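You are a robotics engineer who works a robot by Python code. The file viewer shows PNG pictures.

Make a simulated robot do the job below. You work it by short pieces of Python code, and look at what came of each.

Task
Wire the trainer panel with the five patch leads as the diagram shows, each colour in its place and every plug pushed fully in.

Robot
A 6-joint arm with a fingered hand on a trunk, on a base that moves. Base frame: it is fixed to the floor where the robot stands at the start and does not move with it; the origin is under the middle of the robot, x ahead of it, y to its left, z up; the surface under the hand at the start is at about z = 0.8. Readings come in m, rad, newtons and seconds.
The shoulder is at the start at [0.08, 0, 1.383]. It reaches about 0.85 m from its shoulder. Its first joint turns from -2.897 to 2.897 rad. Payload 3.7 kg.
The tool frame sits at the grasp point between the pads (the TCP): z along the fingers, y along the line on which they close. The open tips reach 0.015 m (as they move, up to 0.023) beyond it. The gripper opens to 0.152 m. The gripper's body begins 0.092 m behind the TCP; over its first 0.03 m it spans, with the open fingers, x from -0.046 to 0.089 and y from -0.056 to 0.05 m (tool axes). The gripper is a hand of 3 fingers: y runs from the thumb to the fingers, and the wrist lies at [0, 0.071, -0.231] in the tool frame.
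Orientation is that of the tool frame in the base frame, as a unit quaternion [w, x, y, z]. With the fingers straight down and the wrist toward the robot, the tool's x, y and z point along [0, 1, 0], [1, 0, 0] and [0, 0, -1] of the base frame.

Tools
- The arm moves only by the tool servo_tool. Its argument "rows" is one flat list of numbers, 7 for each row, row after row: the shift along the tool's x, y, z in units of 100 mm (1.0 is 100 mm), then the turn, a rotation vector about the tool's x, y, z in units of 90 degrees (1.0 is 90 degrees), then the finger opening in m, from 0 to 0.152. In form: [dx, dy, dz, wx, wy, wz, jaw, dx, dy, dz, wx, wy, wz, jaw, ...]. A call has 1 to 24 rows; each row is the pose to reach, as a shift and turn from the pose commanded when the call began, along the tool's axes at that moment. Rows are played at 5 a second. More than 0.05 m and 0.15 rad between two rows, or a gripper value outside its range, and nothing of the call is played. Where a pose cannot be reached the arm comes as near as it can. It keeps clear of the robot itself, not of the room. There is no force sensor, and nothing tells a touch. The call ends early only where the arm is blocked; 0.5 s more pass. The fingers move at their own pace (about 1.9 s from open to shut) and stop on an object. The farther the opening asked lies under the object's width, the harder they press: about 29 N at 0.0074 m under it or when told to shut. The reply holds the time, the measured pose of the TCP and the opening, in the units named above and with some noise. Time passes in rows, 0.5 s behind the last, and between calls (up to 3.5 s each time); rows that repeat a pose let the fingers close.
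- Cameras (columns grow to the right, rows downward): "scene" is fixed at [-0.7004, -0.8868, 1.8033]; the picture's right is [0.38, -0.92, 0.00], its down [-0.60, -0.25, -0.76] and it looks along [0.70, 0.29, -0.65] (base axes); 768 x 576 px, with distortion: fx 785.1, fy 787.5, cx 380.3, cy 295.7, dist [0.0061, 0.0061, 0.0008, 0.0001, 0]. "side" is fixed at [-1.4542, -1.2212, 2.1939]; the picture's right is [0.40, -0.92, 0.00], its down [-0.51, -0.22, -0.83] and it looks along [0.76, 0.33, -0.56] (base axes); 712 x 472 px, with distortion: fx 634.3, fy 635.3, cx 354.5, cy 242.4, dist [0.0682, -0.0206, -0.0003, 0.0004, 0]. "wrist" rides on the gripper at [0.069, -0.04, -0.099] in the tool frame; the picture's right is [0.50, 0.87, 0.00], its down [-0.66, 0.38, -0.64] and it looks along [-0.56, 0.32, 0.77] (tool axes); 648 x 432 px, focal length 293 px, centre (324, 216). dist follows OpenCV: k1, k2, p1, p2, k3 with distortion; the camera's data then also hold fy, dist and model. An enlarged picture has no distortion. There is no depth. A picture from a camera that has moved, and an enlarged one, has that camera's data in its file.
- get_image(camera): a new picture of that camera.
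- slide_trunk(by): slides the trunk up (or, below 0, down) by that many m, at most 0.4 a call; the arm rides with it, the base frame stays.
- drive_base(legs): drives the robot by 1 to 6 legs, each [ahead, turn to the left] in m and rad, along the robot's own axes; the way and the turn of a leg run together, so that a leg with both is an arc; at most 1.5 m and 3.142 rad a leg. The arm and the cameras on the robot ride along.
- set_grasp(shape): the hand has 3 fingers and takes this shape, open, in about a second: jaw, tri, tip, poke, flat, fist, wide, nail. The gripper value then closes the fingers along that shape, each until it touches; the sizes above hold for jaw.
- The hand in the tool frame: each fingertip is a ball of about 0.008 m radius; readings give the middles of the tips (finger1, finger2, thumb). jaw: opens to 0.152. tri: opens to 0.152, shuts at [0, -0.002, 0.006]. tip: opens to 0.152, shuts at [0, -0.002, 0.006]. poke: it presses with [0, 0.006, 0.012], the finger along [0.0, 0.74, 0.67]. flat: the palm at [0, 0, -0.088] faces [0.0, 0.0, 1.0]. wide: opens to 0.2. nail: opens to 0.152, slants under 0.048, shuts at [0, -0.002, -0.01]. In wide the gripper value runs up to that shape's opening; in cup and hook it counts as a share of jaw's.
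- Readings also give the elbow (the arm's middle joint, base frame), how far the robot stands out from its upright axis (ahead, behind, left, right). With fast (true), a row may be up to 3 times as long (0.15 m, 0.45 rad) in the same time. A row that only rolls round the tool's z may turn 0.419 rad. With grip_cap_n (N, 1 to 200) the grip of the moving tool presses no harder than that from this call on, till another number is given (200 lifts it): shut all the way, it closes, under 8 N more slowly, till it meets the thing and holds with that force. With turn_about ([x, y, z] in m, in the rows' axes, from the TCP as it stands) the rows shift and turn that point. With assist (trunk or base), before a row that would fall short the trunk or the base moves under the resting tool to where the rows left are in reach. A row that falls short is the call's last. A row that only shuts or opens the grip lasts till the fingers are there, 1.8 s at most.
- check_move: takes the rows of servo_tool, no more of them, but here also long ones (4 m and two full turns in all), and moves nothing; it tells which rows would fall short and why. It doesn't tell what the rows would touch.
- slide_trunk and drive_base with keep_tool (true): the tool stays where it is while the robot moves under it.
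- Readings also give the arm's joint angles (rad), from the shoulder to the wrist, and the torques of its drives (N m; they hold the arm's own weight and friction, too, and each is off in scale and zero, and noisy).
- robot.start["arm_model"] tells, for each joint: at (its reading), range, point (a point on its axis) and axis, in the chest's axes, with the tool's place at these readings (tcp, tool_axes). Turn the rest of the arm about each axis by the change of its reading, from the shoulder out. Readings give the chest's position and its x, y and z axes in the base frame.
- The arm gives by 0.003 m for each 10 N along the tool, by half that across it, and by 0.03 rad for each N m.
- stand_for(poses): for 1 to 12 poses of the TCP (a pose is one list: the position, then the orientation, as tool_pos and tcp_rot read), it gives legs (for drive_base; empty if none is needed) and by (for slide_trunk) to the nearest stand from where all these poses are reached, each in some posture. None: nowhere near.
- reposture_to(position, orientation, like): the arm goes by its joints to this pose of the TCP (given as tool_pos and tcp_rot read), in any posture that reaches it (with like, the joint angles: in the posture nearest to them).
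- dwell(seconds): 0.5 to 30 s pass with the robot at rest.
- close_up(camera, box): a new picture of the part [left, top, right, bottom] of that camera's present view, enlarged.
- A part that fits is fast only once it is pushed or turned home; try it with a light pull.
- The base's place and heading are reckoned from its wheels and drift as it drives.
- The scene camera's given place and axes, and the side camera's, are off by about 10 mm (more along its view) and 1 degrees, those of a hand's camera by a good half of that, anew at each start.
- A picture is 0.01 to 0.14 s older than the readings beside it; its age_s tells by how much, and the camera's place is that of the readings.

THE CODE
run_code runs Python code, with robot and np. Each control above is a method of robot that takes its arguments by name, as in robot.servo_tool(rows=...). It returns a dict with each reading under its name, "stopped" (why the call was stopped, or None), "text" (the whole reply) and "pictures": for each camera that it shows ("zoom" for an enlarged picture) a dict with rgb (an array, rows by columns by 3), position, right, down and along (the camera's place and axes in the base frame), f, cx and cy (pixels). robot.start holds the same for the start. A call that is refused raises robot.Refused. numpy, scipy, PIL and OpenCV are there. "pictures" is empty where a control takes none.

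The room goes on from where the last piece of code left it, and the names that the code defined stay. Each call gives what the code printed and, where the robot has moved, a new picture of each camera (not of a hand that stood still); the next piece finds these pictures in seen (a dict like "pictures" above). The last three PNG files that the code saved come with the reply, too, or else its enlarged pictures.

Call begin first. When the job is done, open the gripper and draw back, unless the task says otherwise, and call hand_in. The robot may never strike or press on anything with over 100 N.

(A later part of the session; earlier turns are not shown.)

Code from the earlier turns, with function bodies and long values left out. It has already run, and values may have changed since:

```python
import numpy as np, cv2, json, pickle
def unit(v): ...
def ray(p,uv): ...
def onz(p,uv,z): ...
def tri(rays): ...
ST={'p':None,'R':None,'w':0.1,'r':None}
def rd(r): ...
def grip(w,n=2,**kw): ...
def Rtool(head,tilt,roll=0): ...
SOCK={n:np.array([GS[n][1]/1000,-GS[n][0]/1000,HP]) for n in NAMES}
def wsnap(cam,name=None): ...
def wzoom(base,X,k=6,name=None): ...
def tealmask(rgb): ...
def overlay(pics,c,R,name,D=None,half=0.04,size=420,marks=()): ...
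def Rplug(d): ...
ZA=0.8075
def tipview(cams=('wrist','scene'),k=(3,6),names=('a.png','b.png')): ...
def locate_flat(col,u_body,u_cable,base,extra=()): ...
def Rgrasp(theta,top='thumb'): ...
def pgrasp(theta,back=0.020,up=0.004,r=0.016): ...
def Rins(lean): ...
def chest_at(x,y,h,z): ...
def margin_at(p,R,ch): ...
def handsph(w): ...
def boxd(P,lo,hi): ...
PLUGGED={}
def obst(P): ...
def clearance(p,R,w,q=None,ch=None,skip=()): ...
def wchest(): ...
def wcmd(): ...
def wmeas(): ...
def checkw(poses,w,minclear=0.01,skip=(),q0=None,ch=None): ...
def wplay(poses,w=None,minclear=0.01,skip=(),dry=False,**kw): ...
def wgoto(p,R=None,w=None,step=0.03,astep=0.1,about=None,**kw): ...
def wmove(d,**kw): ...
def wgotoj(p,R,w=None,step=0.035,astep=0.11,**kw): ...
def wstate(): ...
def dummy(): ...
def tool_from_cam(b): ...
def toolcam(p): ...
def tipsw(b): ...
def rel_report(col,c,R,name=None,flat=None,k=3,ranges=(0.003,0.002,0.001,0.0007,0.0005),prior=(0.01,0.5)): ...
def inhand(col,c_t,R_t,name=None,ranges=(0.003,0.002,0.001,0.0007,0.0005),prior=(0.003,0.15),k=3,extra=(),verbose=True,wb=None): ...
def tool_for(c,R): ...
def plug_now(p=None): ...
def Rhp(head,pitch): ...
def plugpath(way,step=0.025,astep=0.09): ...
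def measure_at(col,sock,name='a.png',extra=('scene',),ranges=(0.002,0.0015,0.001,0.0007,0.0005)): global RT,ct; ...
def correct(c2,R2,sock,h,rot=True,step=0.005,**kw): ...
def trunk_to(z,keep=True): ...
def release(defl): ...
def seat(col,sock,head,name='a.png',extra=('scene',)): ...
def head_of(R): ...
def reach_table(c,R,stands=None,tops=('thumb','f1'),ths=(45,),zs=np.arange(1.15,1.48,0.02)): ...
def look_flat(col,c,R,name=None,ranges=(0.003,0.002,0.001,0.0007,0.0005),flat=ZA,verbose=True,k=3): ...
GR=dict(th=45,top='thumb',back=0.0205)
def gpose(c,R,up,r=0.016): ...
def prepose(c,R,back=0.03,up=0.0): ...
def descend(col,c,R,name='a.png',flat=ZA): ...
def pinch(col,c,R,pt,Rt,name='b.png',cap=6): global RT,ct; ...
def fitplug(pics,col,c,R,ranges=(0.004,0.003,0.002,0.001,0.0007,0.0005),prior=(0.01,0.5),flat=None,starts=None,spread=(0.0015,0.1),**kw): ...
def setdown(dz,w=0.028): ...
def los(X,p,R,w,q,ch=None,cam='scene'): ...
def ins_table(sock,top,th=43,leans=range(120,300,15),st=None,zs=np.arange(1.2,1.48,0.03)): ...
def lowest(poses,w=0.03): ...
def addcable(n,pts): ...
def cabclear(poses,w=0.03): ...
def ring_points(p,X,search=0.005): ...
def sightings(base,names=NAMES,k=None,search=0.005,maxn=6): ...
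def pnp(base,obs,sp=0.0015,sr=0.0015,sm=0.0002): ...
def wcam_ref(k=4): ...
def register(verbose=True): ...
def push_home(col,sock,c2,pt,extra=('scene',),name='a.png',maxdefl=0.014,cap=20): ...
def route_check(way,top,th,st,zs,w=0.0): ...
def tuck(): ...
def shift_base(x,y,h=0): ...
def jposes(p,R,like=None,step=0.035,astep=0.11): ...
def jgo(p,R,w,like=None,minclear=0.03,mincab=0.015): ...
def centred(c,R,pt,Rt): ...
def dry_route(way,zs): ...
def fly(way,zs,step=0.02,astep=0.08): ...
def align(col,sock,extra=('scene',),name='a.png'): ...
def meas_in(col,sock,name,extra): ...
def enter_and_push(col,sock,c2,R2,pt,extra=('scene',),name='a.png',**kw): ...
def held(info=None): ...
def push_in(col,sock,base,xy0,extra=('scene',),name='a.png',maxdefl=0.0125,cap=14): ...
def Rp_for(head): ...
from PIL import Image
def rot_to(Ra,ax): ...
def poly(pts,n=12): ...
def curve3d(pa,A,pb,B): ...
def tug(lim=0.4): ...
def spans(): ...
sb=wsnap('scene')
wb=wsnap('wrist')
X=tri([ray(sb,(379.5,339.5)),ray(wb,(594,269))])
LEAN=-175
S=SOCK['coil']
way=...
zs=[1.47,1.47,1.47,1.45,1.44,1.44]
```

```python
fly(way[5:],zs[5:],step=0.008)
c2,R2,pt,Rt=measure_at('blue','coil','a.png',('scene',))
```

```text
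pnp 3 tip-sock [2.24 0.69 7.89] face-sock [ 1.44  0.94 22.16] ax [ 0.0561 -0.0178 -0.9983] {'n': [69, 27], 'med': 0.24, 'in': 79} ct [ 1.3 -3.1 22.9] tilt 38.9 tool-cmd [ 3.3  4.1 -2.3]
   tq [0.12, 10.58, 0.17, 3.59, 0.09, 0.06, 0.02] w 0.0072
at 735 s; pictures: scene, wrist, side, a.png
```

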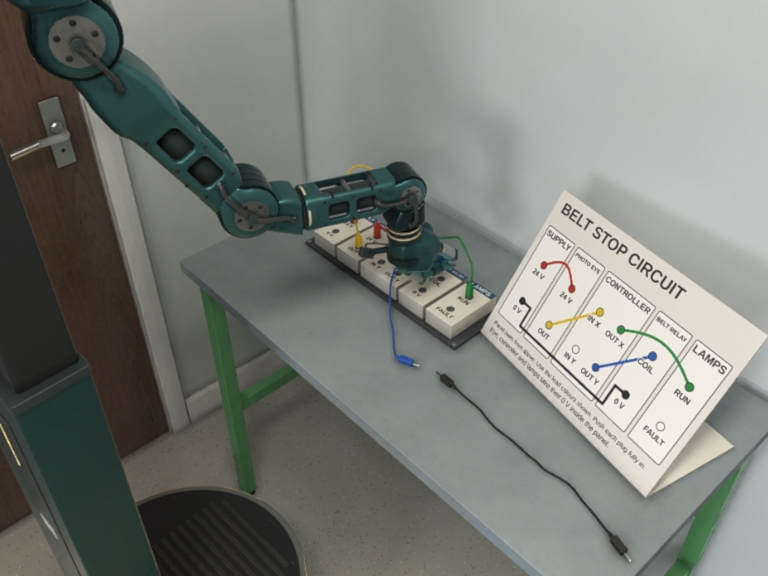

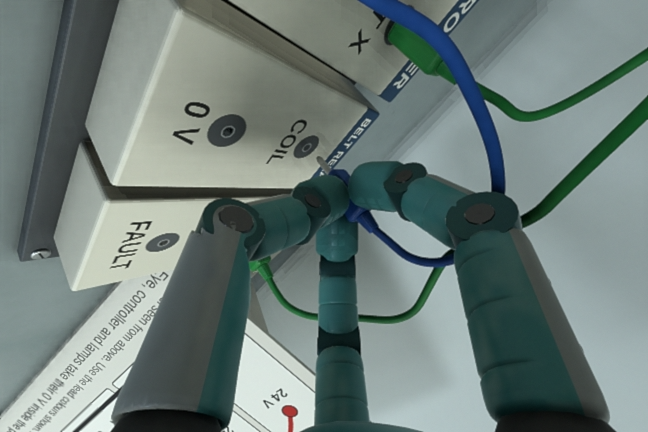

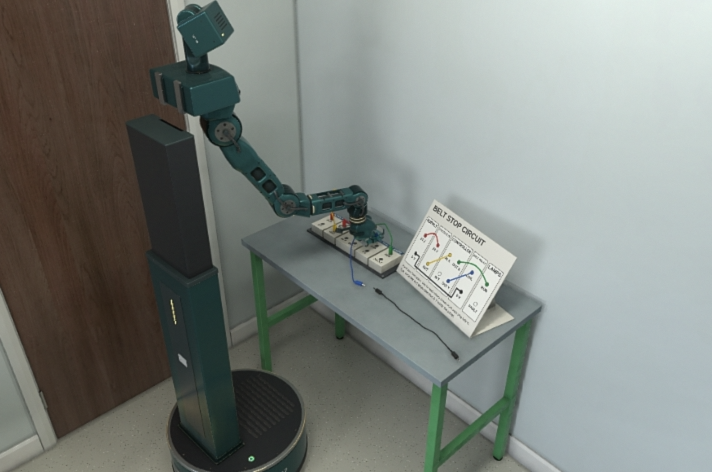

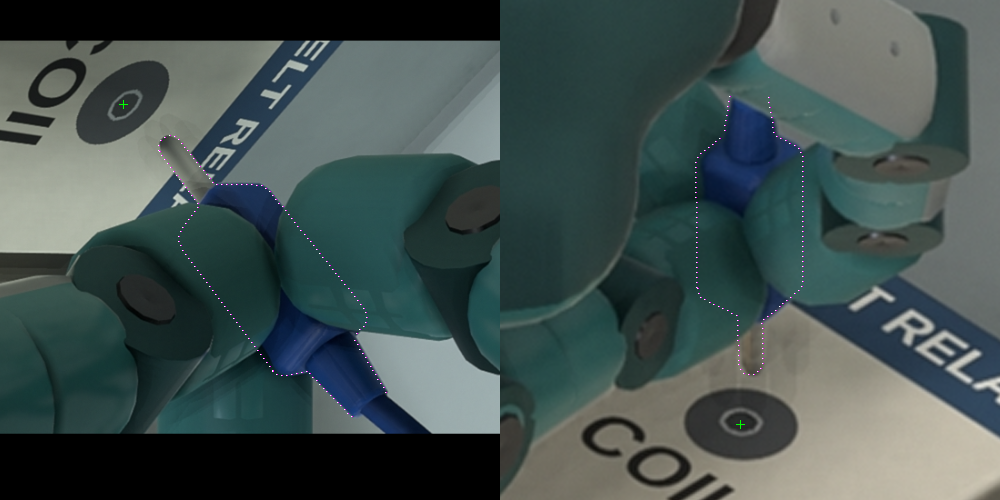

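```python
c2,R2,pt,Rt=align('blue','coil')
```

```text
pnp 3 tip-sock [2.2  0.69 7.89] face-sock [ 1.41  0.95 22.16] ax [ 0.0556 -0.0179 -0.9983] {'n': [69, 29], 'med': 0.26, 'in': 81} ct [ 1.3 -3.1 22.8] tilt 38.9 tool-cmd [ 3.3  4.1 -2.3]
   tq [0.12, 10.58, 0.17, 3.59, 0.09, 0.06, 0.02] w 0.0072
pnp 4 tip-sock [-0.6   0.45  3.52] face-sock [-0.54  0.28 17.82] ax [-0.0044  0.012  -0.9999] {'n': [62, 31], 'med': 0.39, 'in': 73} ct [ 1.5 -3.  23.1] tilt 38.9 tool-cmd [ 2.6  4.1 -1.6]
   tq [-0.75, 11.74, 0.56, 3.39, 0.15, 0.07, 0.02] w 0.0065
at 736 s; pictures: scene, wrist, side, a.png
```

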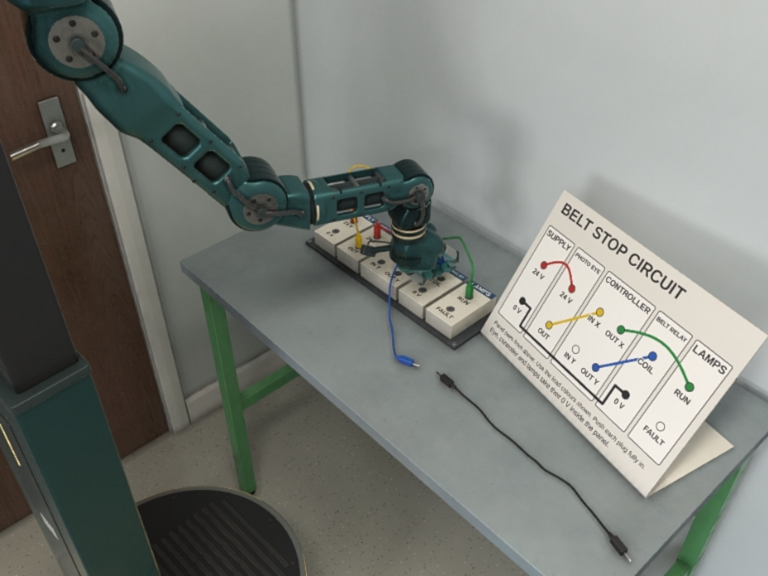

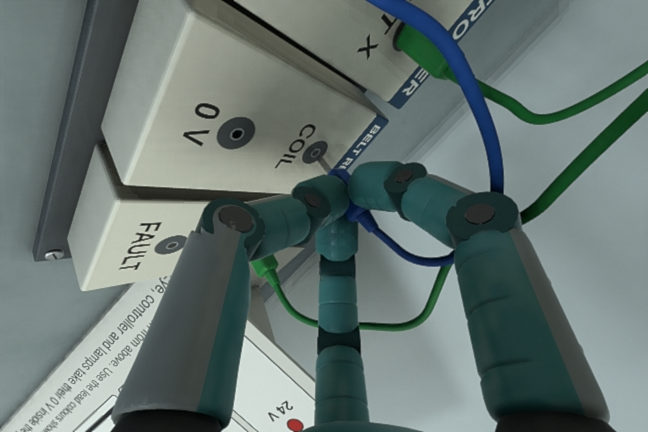

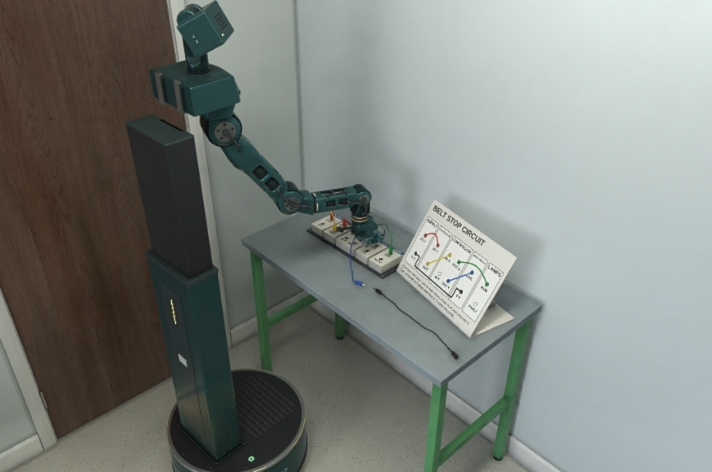

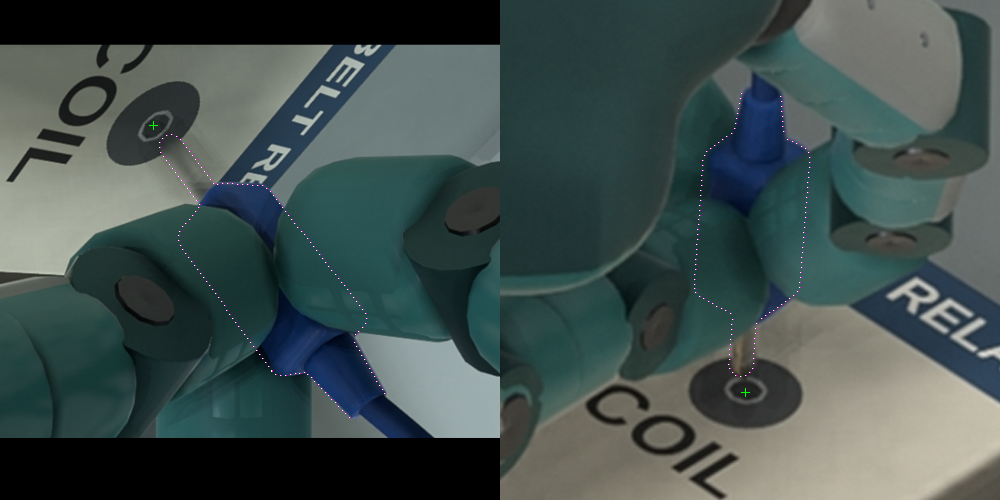

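```python
ok,c2,R2,pt,defl=enter_and_push('blue','coil',c2,R2,pt,cap=17)
print(ok,defl)
```

```text
pnp 4 tip-sock [-0.73  0.41 -2.28] face-sock [-0.39  0.07 12.02] ax [-0.0237  0.0239 -0.9994] {'n': [53, 17], 'med': 0.22, 'in': 61} ct [ 1.9 -3.2 22.6] tilt 40.1 tool-cmd [ 2.8  3.9 -1.7]
   tq [-0.32, 11.42, 0.35, 2.93, 0.05, -0.02, -0.03] w 0.006
pnp 4 tip-sock [ 0.02  0.04 -3.99] face-sock [-0.15 -0.24 10.3 ] ax [ 0.012   0.0199 -0.9997] {'n': [48, 13], 'med': 0.19, 'in': 55} ct [ 1.6 -2.4 23. ] tilt 38.1 tool-cmd [ 2.1  3.7 -0.6]
   tq [-0.26, 10.67, 0.56, 2.53, 0.02, -0.08, -0.03] w 0.006
pnp 4 tip-sock [-0.09  0.07 -7.16] face-sock [ 0.23 -0.15  7.14] ax [-0.0224  0.015  -0.9996] {'n': [45, 17], 'med': 0.18, 'in': 54} ct [ 1.7 -3.1 22.5] tilt 40.2 tool-cmd [ 2.9  3.8 -0.7]
   tq [0.11, 9.9, 0.33, 2.06, 0.0, -0.11, -0.02] w 0.0066
pnp 4 tip-sock [-0.05  0.04 -8.37] face-sock [ 0.07 -0.11  5.93] ax [-0.0087  0.01   -0.9999] {'n': [45, 16], 'med': 0.17, 'in': 58} ct [ 1.5 -2.2 22.4] tilt 39.5 tool-cmd [2.4 3.9 0.4]
   tq [-0.66, 9.2, 0.14, 1.77, 0.05, -0.05, 0.02] w 0.0061
pnp 4 tip-sock [ 0.    0.09 -8.86] face-sock [-0.03 -0.17  5.44] ax [ 0.0024  0.0182 -0.9998] {'n': [43, 16], 'med': 0.2, 'in': 53} ct [ 1.7 -1.8 22.3] tilt 38.9 tool-cmd [1.8 3.8 2.5]
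   tq [-0.31, 8.54, 0.2, 0.94, -0.04, -0.1, 0.06] w 0.0061
pnp 4 tip-sock [-0.1  0.1 -9.7] face-sock [ 0.11 -0.14  4.6 ] ax [-0.0145  0.0169 -0.9998] {'n': [44, 15], 'med': 0.21, 'in': 48} ct [ 1.8 -1.3 21.5] tilt 40.0 tool-cmd [1.7 3.6 3.7]
   tq [-0.71, 7.64, 0.33, 0.5, -0.18, -0.08, 0.11] w 0.0065
pnp 3 tip-sock [ -0.07   0.13 -13.65] face-sock [ 0.02 -0.05  0.65] ax [-0.0058  0.0127 -0.9999] {'n': [46, 12], 'med': 0.27, 'in': 47} ct [ 1.8 -1.1 21.3] tilt 39.4 tool-cmd [1.3 3.5 2.6]
   tq [-1.25, 9.22, 0.67, 1.03, -0.09, 0.17, 0.1] w 0.0065
pnp 3 tip-sock [ -0.02   0.09 -13.76] face-sock [-0.   -0.03  0.54] ax [-0.0009  0.0085 -1.    ] {'n': [46, 12], 'med': 0.27, 'in': 49} ct [ 1.7 -0.4 21. ] tilt 39.3 tool-cmd [0.6 3.5 4.7]
   tq [-0.65, 8.02, 0.82, 1.29, -0.13, 0.12, 0.06] w 0.0063
pnp 3 tip-sock [ -0.02   0.03 -13.83] face-sock [-0.01 -0.01  0.47] ax [-0.0011  0.0027 -1.    ] {'n': [46, 12], 'med': 0.23, 'in': 43} ct [ 1.6  0.8 20.1] tilt 39.4 tool-cmd [-0.3  3.4  5.2]
   tq [-1.14, 8.69, 0.12, 0.35, 0.08, 0.37, 0.07] w 0.0069
limit 0.006803947412532763
False 0.006803947412532763
at 747 s; pictures: scene, wrist, side, a.png
```

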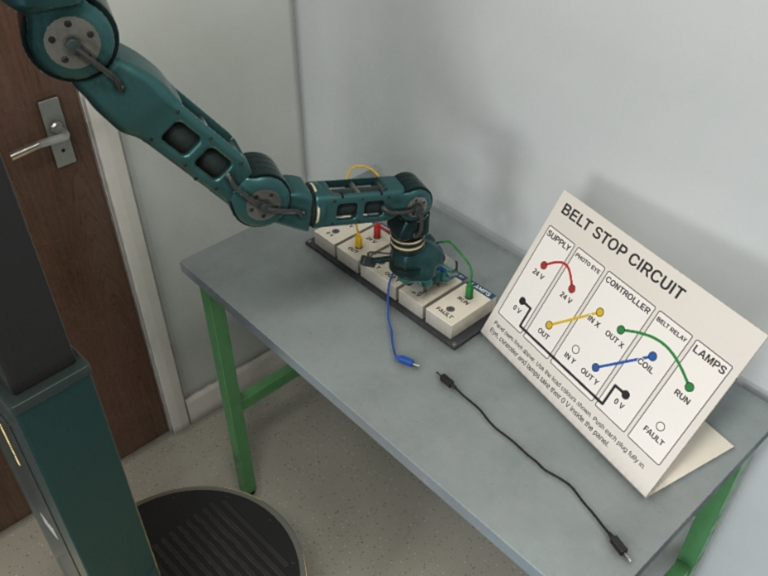

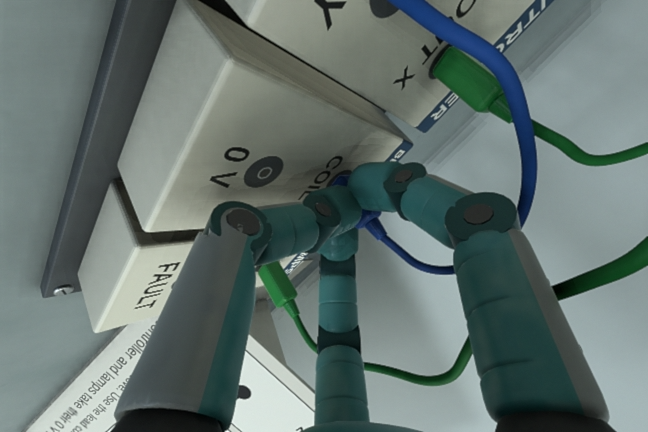

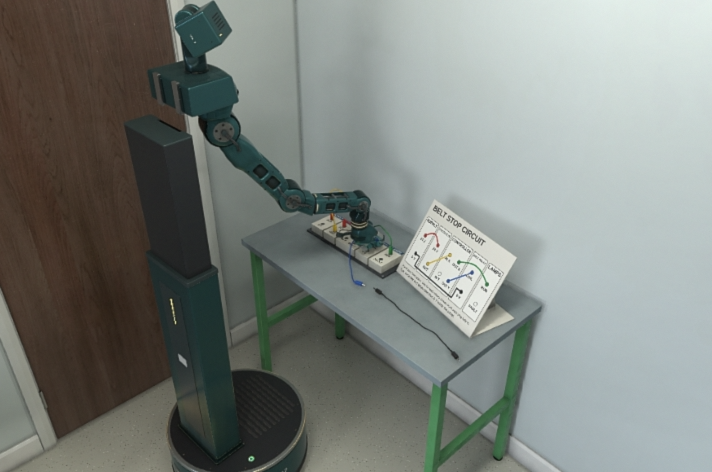

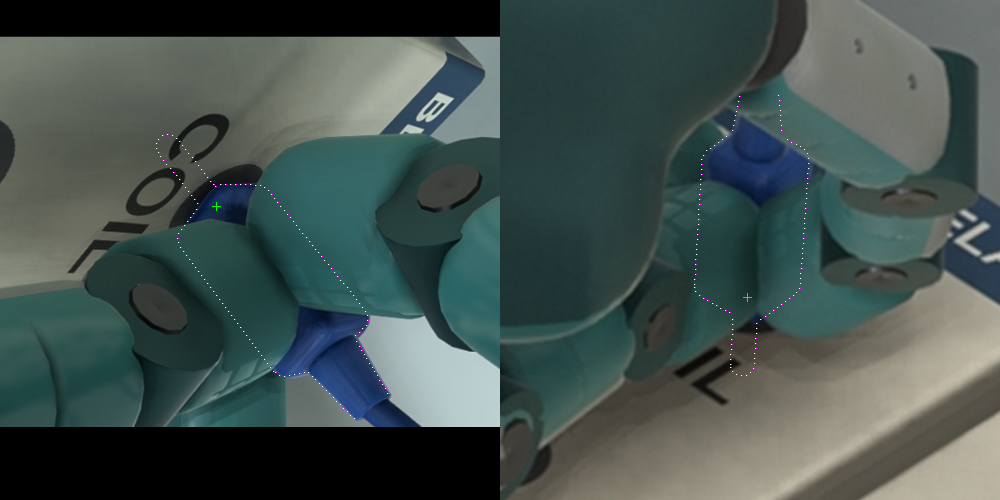

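```python
release(defl+0.001); PLUGGED['coil']='blue'; seat('blue','coil',LEAN,'b.png')
```

```text
seat coil [-0.23  0.21  0.56] [-0.0197 -0.0012 -0.9998] {'n': [91, 49], 'med': 0.25, 'in': 118} pnp 3
at 751 s; pictures: scene, wrist, side, b.png
```

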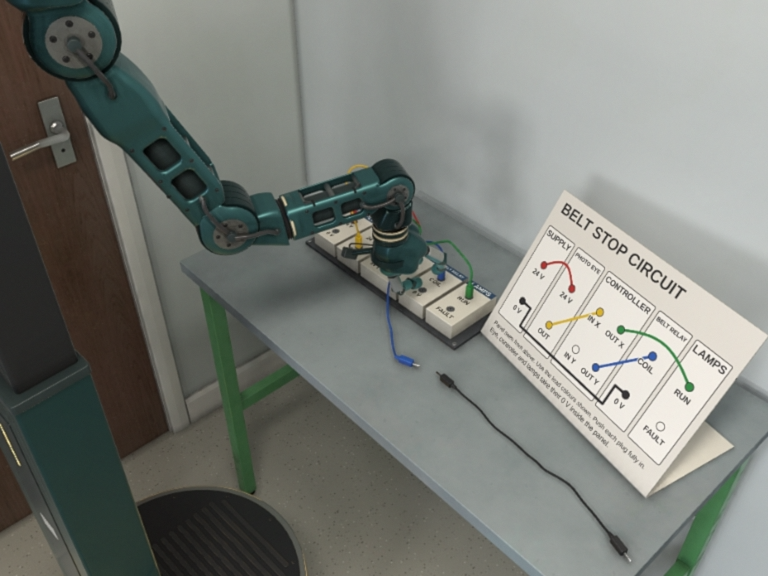

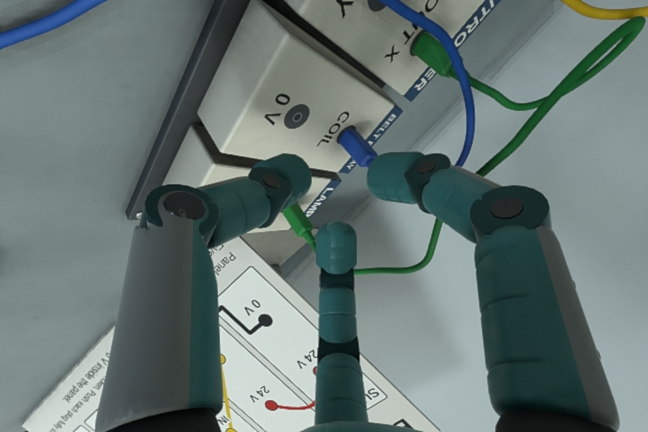

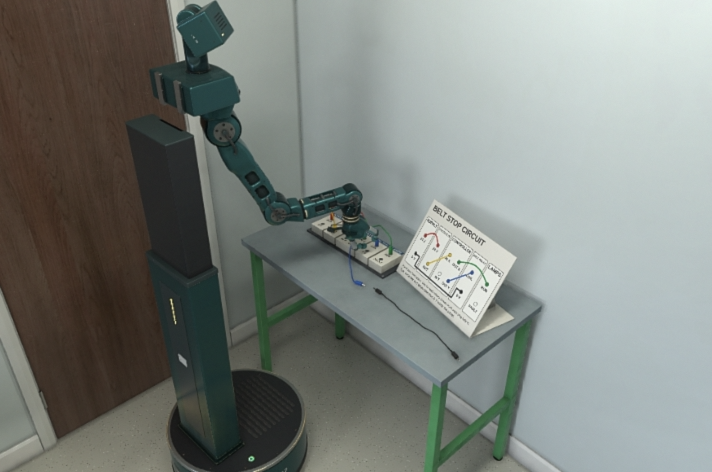

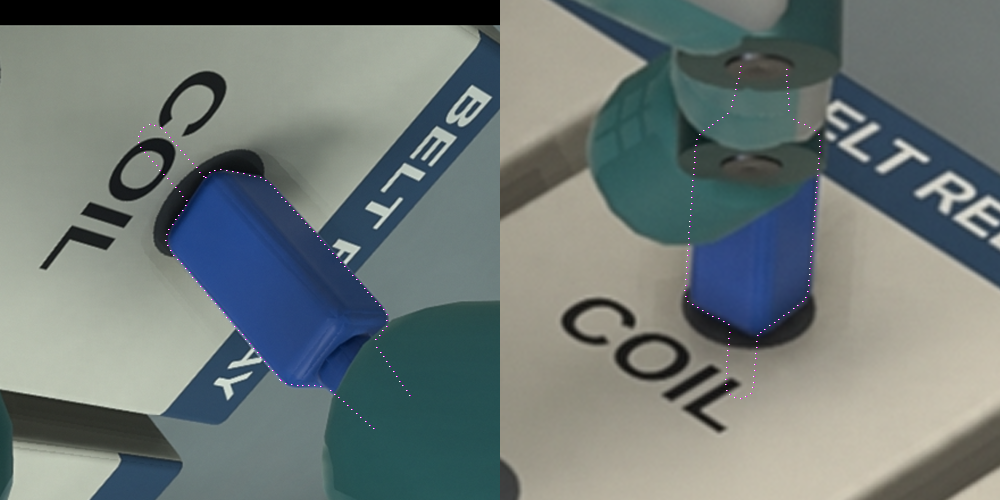

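```python
wmove([-0.04,-0.03,0.02])
ct=np.array([0.0009,-0.0044,0.0227]); RT=Rgrasp(49.5,'thumb').T
up=np.array([0,0,1.])
def regrasp_near(sock,lean):
    S=SOCK[sock]; pT,RTl=tool_for(S+[0,0,0.0005],Rhp(lean,90)); zt=RTl[:,2]; hb=-unit([zt[0],zt[1],0]); off=np.array([0.003,0.004,0.0])
    wgoto(pT+up*0.046+hb*0.06-off,RTl,w=0.03,step=0.015)
    for a,b in ((0.03,0.03),(0.02,0.012)):
        tgt=pT+up*a+hb*b; wgoto(tgt-off,RTl,w=0.03,step=0.008,minclear=-0.002)
        wb=wcam_ref(); pt,Rt=tool_from_cam(wb); off=pt-wcmd()[0]; print('pnp',wb['pnp'][2],'err',np.round((pt-tgt)*1000,1),'off',np.round(off*1000,1))
    return pT,RTl,hb,off
trunk_to(1.41)
pT,RTl,hb,off=regrasp_near('run',180)
seat('green','run',180,'b.png')
```

```text
pnp 3 err [-0.1  0.2 -2.1] off [ 2.9  4.2 -2.1]
pnp 3 err [0.8 0.8 0.8] off [ 3.8  5.1 -1.3]
seat run [0.17 0.06 0.87] [-0.004  0.001 -1.   ] {'n': [120, 75], 'med': 0.43, 'in': 150} pnp 3
at 757 s; pictures: scene, wrist, side, b.png
```

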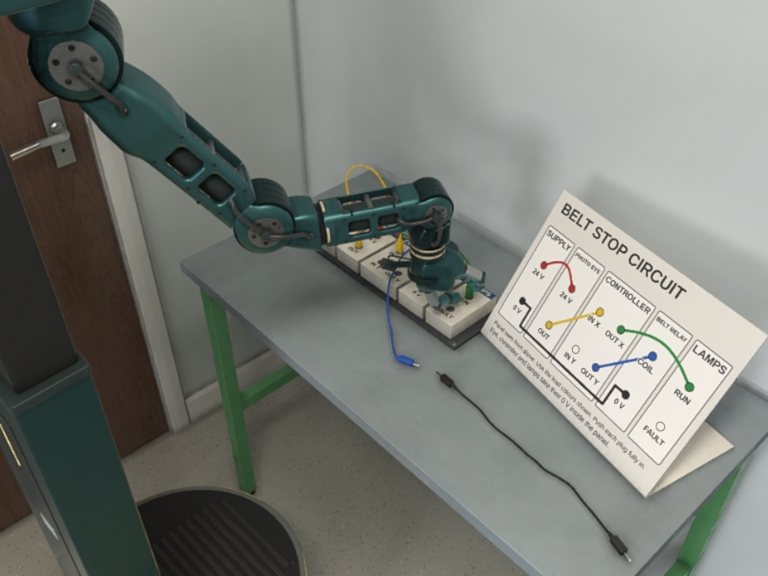

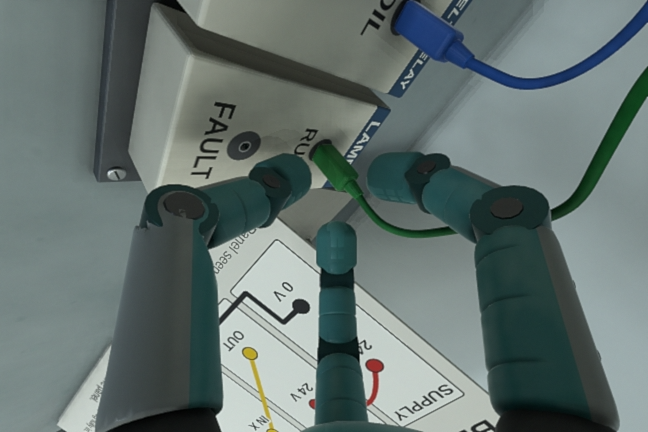

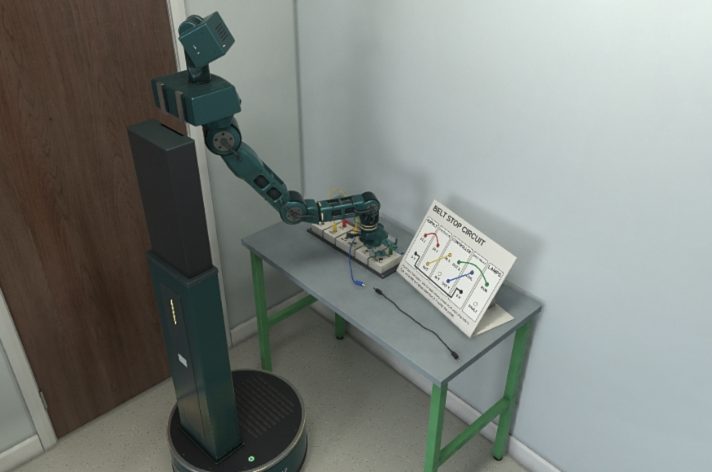

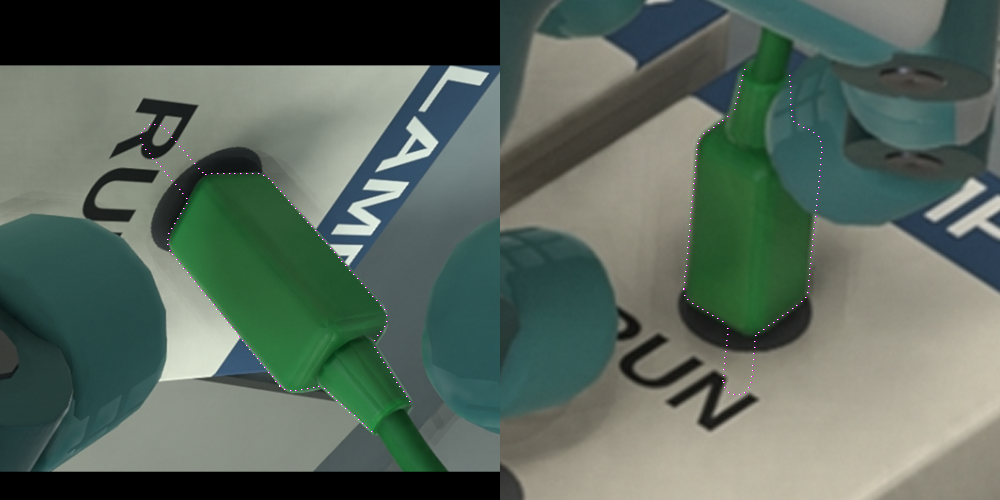

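```python
def regrasp_close(col,sock,pT,RTl,hb,off):
    seq=[(0.028,0.015,0.003),(0.024,0.011,0.0),(0.018,0.007,0),(0.013,0.003,0),(0.012,0.0,0)]
    wplay([(pT-off+up*a+hb*b,RTl) for w,a,b in seq],[s[0] for s in seq],minclear=-0.012)
    grip(0.0,3,grip_cap_n=7)
    return meas_in(col,sock,'a.png',('scene',))
c2,R2,pt,Rt=regrasp_close('green','run',pT,RTl,hb,off); print(held())
```

```text
pnp 3 tip-sock [  0.11   0.34 -13.47] face-sock [-0.06 -0.19  0.81] ax [ 0.012   0.0368 -0.9993] {'n': [40, 9], 'med': 0.34, 'in': 45} ct [ 1.8 -4.9 22.6] tilt 39.9 tool-cmd [ 4.1  4.  -0.8]
   tq [-0.03, 11.25, 0.11, 2.45, -0.28, -0.19, 0.11] w 0.014
True
at 765 s; pictures: scene, wrist, side, a.png
```

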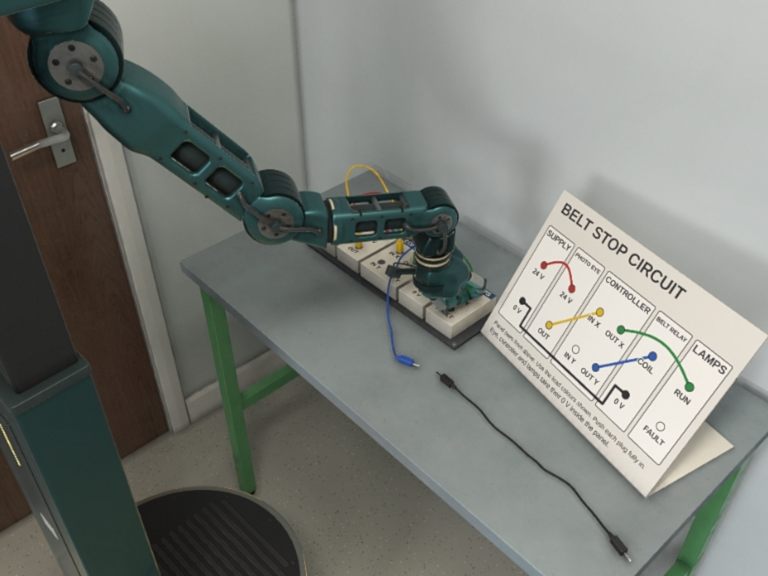

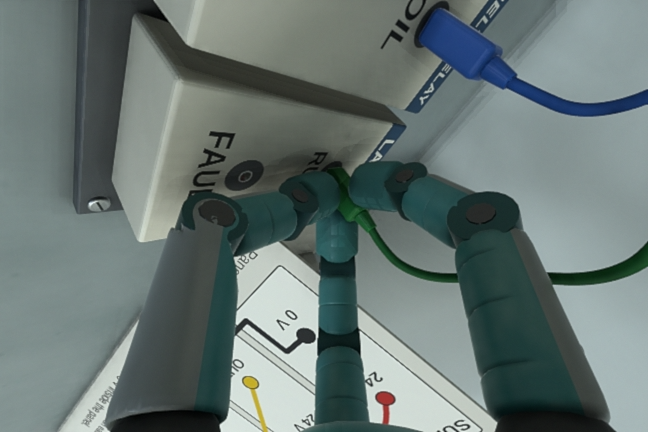

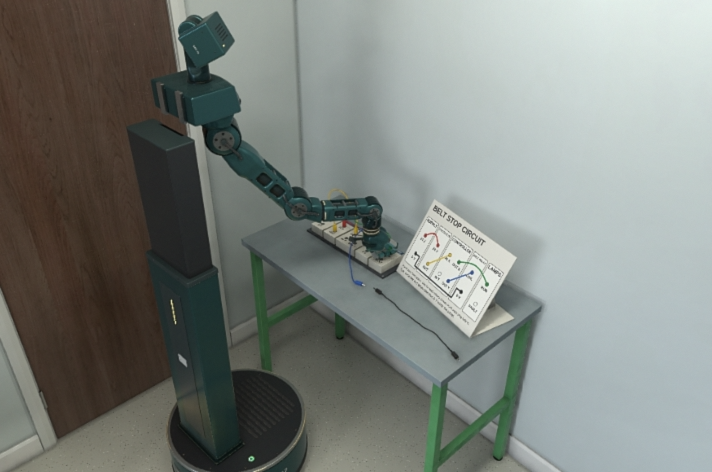

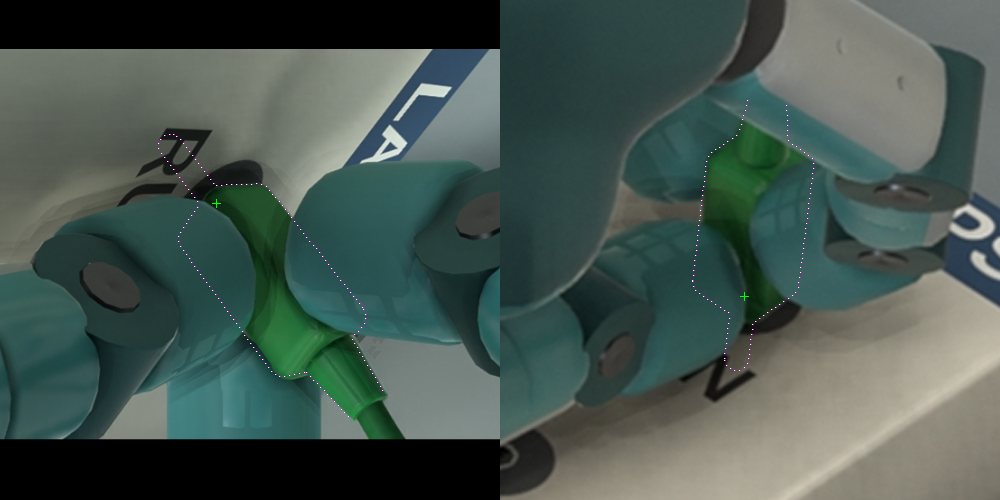

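```python
base=pt[2]-wcmd()[0][2]; ct0=ct.copy()
grip(0.0,2,grip_cap_n=14)
c2,R2,pt,Rt=meas_in('green','run','a.png',('scene',))
for i in range(4):
    wmove([0,0,-0.002],step=0.001,minclear=-0.03); c2,R2,pt,Rt=meas_in('green','run','a.png',('scene',))
    defl=pt[2]-wcmd()[0][2]-base; slip=(ct0-ct)@RT[:,0]; print('defl',round(defl*1000,1),'slip',round(slip*1000,1))
    if defl>0.0062 or slip>0.0035 or not held(): break
```

```text
pnp 3 tip-sock [  0.18   0.34 -13.56] face-sock [-0.09 -0.18  0.73] ax [ 0.0193  0.0363 -0.9992] {'n': [44, 5], 'med': 0.29, 'in': 45} ct [ 1.7 -4.8 22.5] tilt 39.5 tool-cmd [ 4.1  4.  -1. ]
   tq [0.21, 10.96, 0.05, 2.49, -0.34, -0.37, 0.07] w 0.0134
pnp 3 tip-sock [  0.19   0.34 -13.57] face-sock [-0.09 -0.18  0.72] ax [ 0.0195  0.0362 -0.9992] {'n': [43, 5], 'med': 0.28, 'in': 46} ct [ 1.7 -4.8 22.3] tilt 39.6 tool-cmd [4.2 4.1 0.8]
   tq [0.12, 10.28, 0.3, 1.63, -0.36, -0.27, 0.05] w 0.0133
defl 1.6 slip 0.3
pnp 3 tip-sock [  0.18   0.33 -13.56] face-sock [-0.09 -0.18  0.73] ax [ 0.0192  0.0357 -0.9992] {'n': [45, 5], 'med': 0.28, 'in': 47} ct [ 1.8 -4.7 21.9] tilt 39.7 tool-cmd [4.3 4.  2.5]
   tq [0.19, 9.8, 0.7, 1.36, -0.46, -0.37, 0.15] w 0.013
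defl 3.3 slip 0.6
pnp 3 tip-sock [  0.18   0.33 -13.88] face-sock [-0.09 -0.17  0.41] ax [ 0.0189  0.0345 -0.9992] {'n': [45, 4], 'med': 0.3, 'in': 45} ct [ 1.8 -4.6 21.6] tilt 39.9 tool-cmd [4.4 4.  3.8]
   tq [0.26, 8.24, 0.33, 0.96, -0.7, -0.5, 0.12] w 0.0131
defl 4.6 slip 1.0
pnp 3 tip-sock [  0.18   0.31 -13.92] face-sock [-0.08 -0.14  0.38] ax [ 0.0182  0.0313 -0.9993] {'n': [43, 4], 'med': 0.24, 'in': 44} ct [ 1.7 -4.4 21.5] tilt 40.1 tool-cmd [4.3 4.2 5.6]
   tq [0.39, 7.13, 0.28, 0.26, -0.68, -0.67, 0.09] w 0.0131
defl 6.3 slip 1.1
at 772 s; pictures: scene, wrist, side, a.png
```

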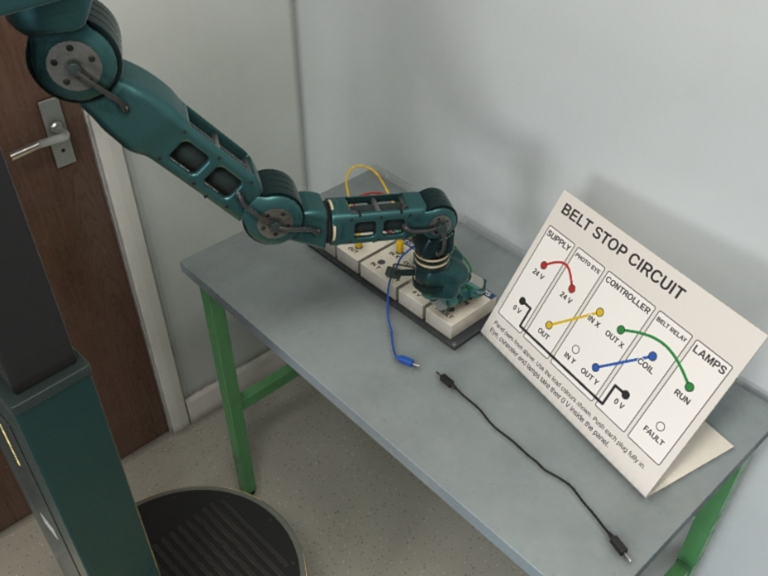

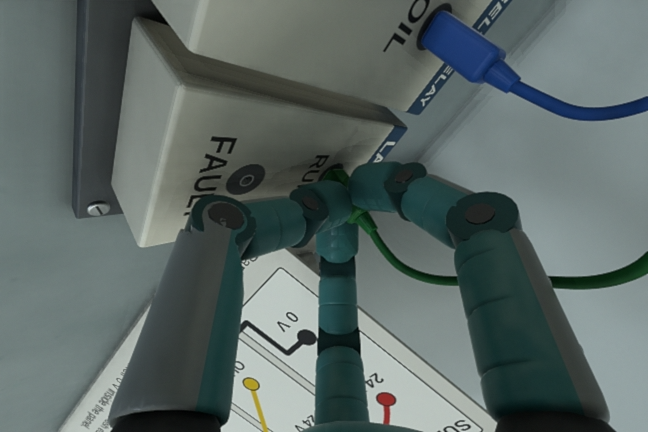

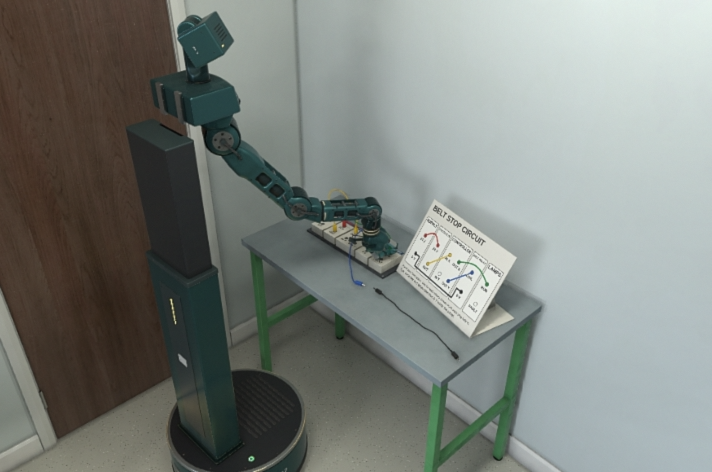

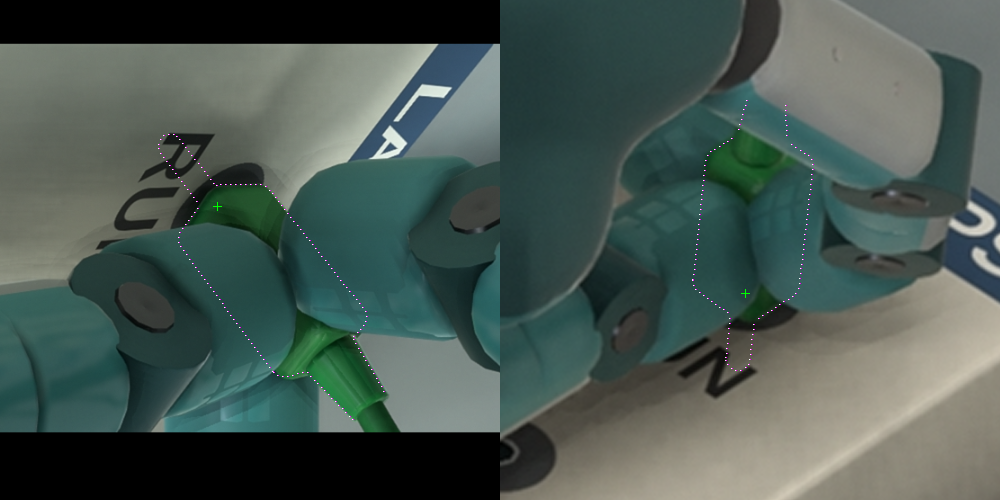

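```python
def release2(defl):
    w0=ST['r']['width']
    wmove([0,0,max(0,defl-0.0025)],step=0.003,minclear=-0.03)
    grip(0.0,2,grip_cap_n=3)
    p0,R0=wcmd(); zt=R0[:,2]; hb=-unit([zt[0],zt[1],0]); w1=max(0.012,w0+0.005)
    seq=[(w1,0.002,0),(w1+0.002,0.004,0),(0.021,0.008,0),(0.025,0.012,0.0),(0.028,0.015,0.003),(0.03,0.02,0.012),(0.03,0.027,0.024),(0.03,0.036,0.038),(0.03,0.046,0.05)]
    wplay([(p0+up*a+hb*b,R0) for w,a,b in seq],[s[0] for s in seq],minclear=-0.03)
release2(defl); seat('green','run',180,'b.png')
```

```text
seat run [-0.17 -0.01  0.61] [-0.0034  0.0219 -0.9998] {'n': [105, 62], 'med': 0.23, 'in': 136} pnp 3
at 776 s; pictures: scene, wrist, side, b.png
```

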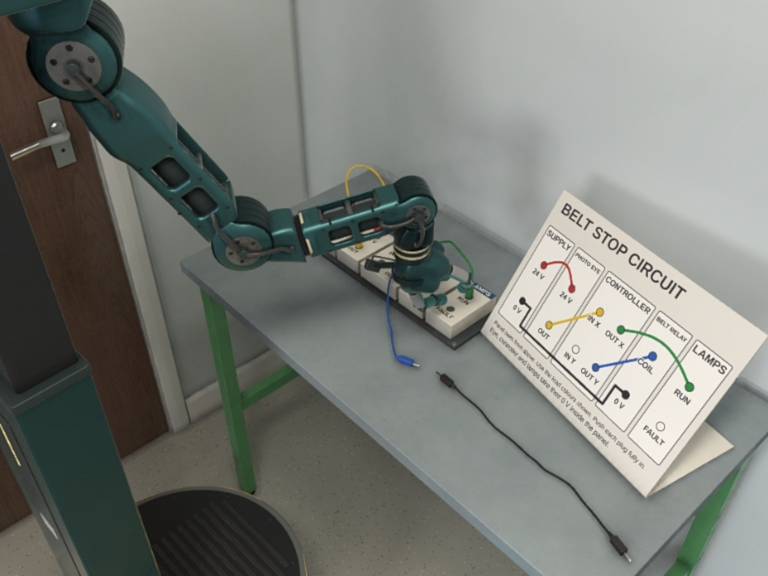

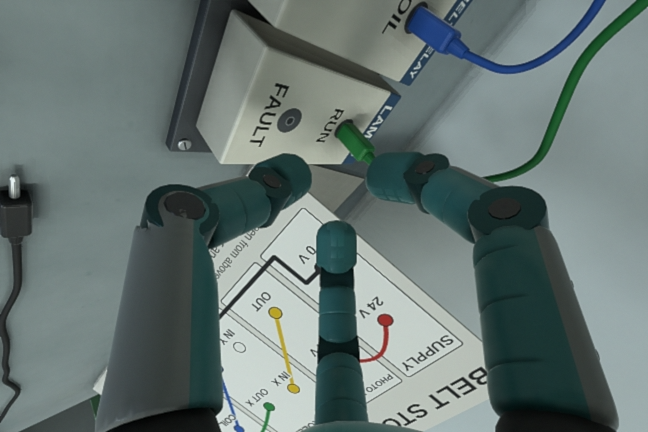

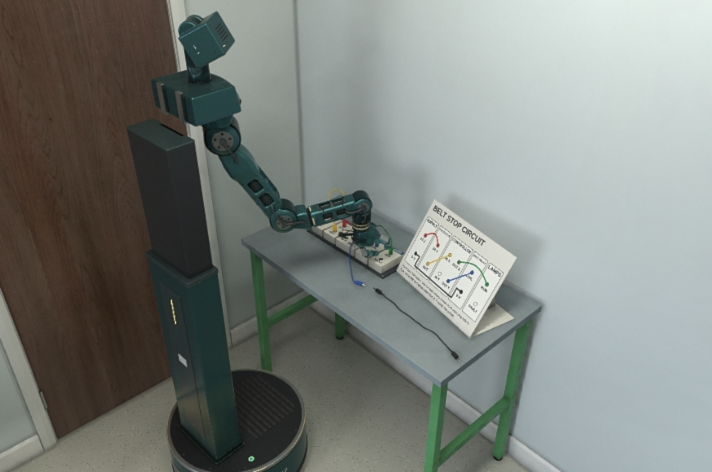

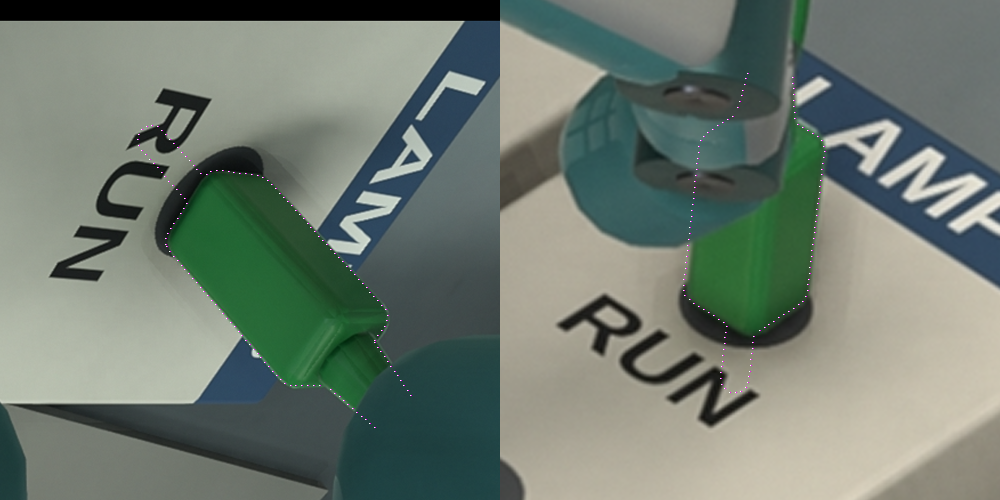

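```python
wmove([-0.05,-0.01,0.04]); trunk_to(1.45); wgoto([-0.15,-0.36,0.98],Rtool(-15,52))
sb=wsnap('scene'); wb=wsnap('wrist')
c,R,info,pics=locate_flat('blue',(405,360),(396,356),sb)
print(c,head_of(R),info); overlay(pics,c,R,'a.png')
reach_table(c,R)
z=wzoom(sb,np.array([0.0,-0.24,0.88]),4); Image.fromarray(z['rgb']).save('b.png')
```

```text
[-0.1231 -0.3587  0.8075] -71.23458284090509 {'n': [153], 'med': 0.27, 'in': 127}
[-0.55 -0.12  2.9 ] thumb45 0.77@1.41 (0.0115, 'f1mid', 'table') | f145 1.05@1.47 (0.0115, 'f2mid', 'table')
at 780 s; pictures: scene, wrist, side, a.png, b.png
```

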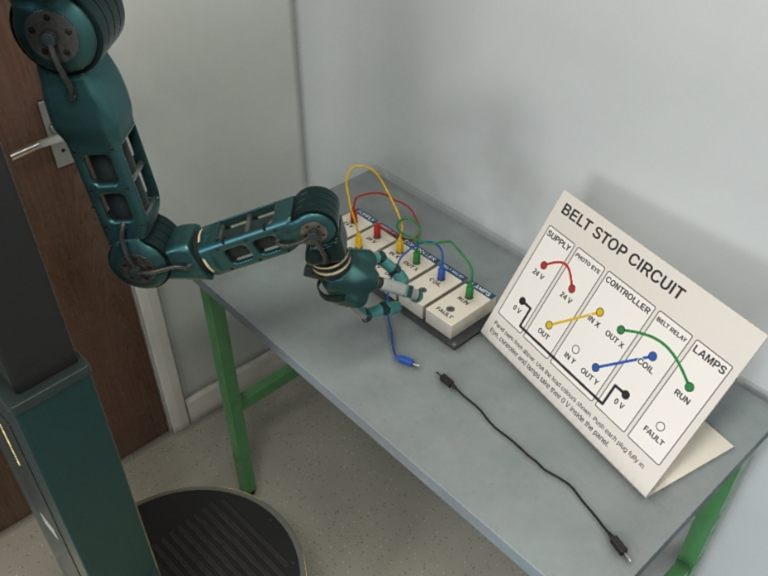

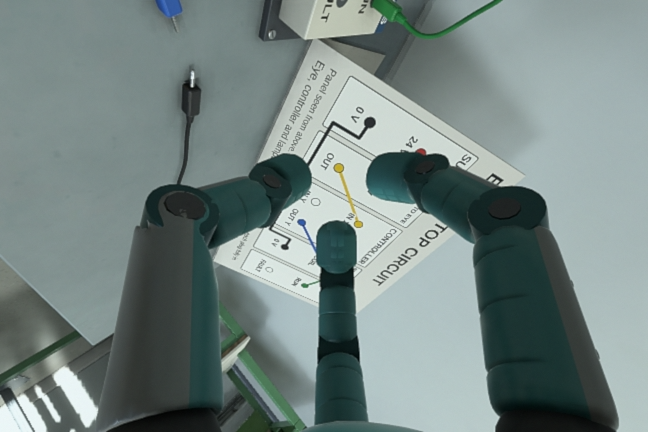

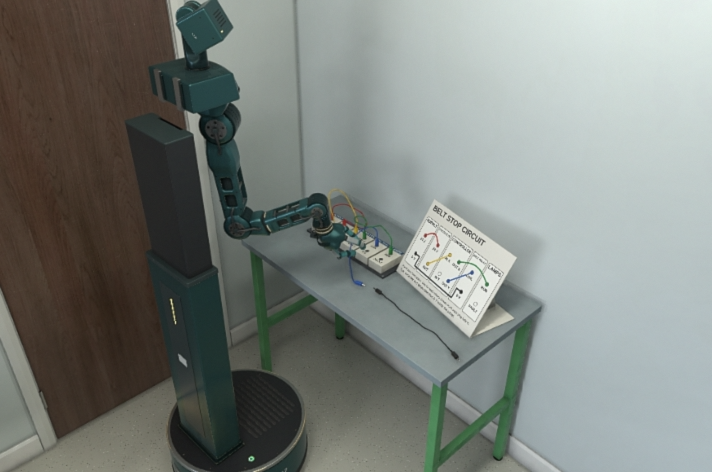

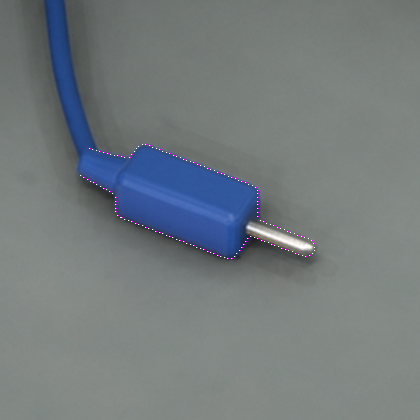

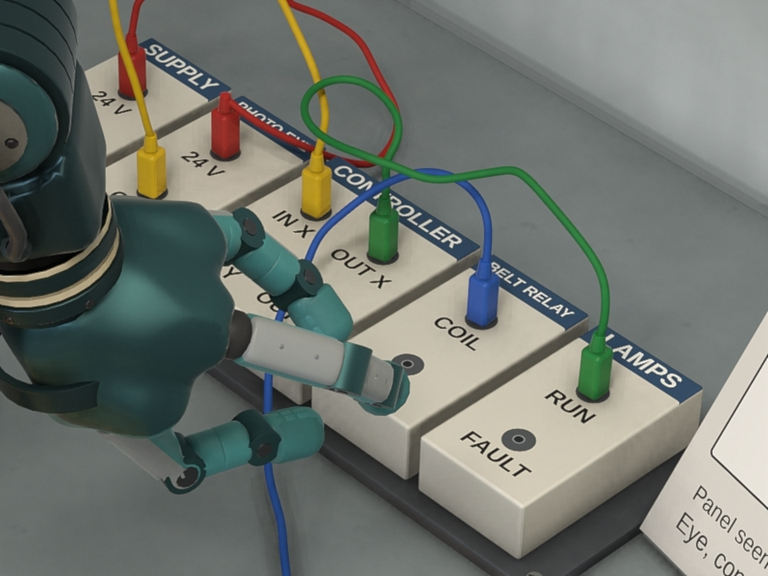

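```python
addcable('blu',[(0.05,-0.257,0.88),(0.052,-0.245,0.905),(0.04,-0.215,0.91),(0.0,-0.195,0.89),(-0.04,-0.21,0.85)])
GR.update(top='thumb',th=45,dyaw=0,back=0.0205)
p,Rg=prepose(c,R,0.03,0.005)
jgo(p+[0,0,0.08],Rg,0.03)
trunk_to(1.39)
wgoto(p,Rg,w=0.03)
c,R,pt,Rt=look_flat('blue',c,R,'a.png',ranges=(0.005,0.003,0.002,0.001,0.0007))
```

```text
cable (0.11, 'f2pip', 'blu') lowest 0.872
{'ok': True, 'margin': 0.25, 'slack': 0.119, 'jump': 0.08, 'clear': (0.07, 'f1tip', 'table'), 'q': array([ 0.0551, -0.0608,  0.    ,  1.5194, -1.5177, -1.232 , -1.4822])}
plug [-0.1219 -0.359   0.8074] head -71.0 up [-0.001  0.     1.   ] {'n': [108], 'med': 0.12, 'in': 106} tips [[-45.9, -13.6, 24.6], [-46.0, 26.3, 25.6], [-21.4, 6.5, 50.2]]
at 787 s; pictures: scene, wrist, side, a.png
```

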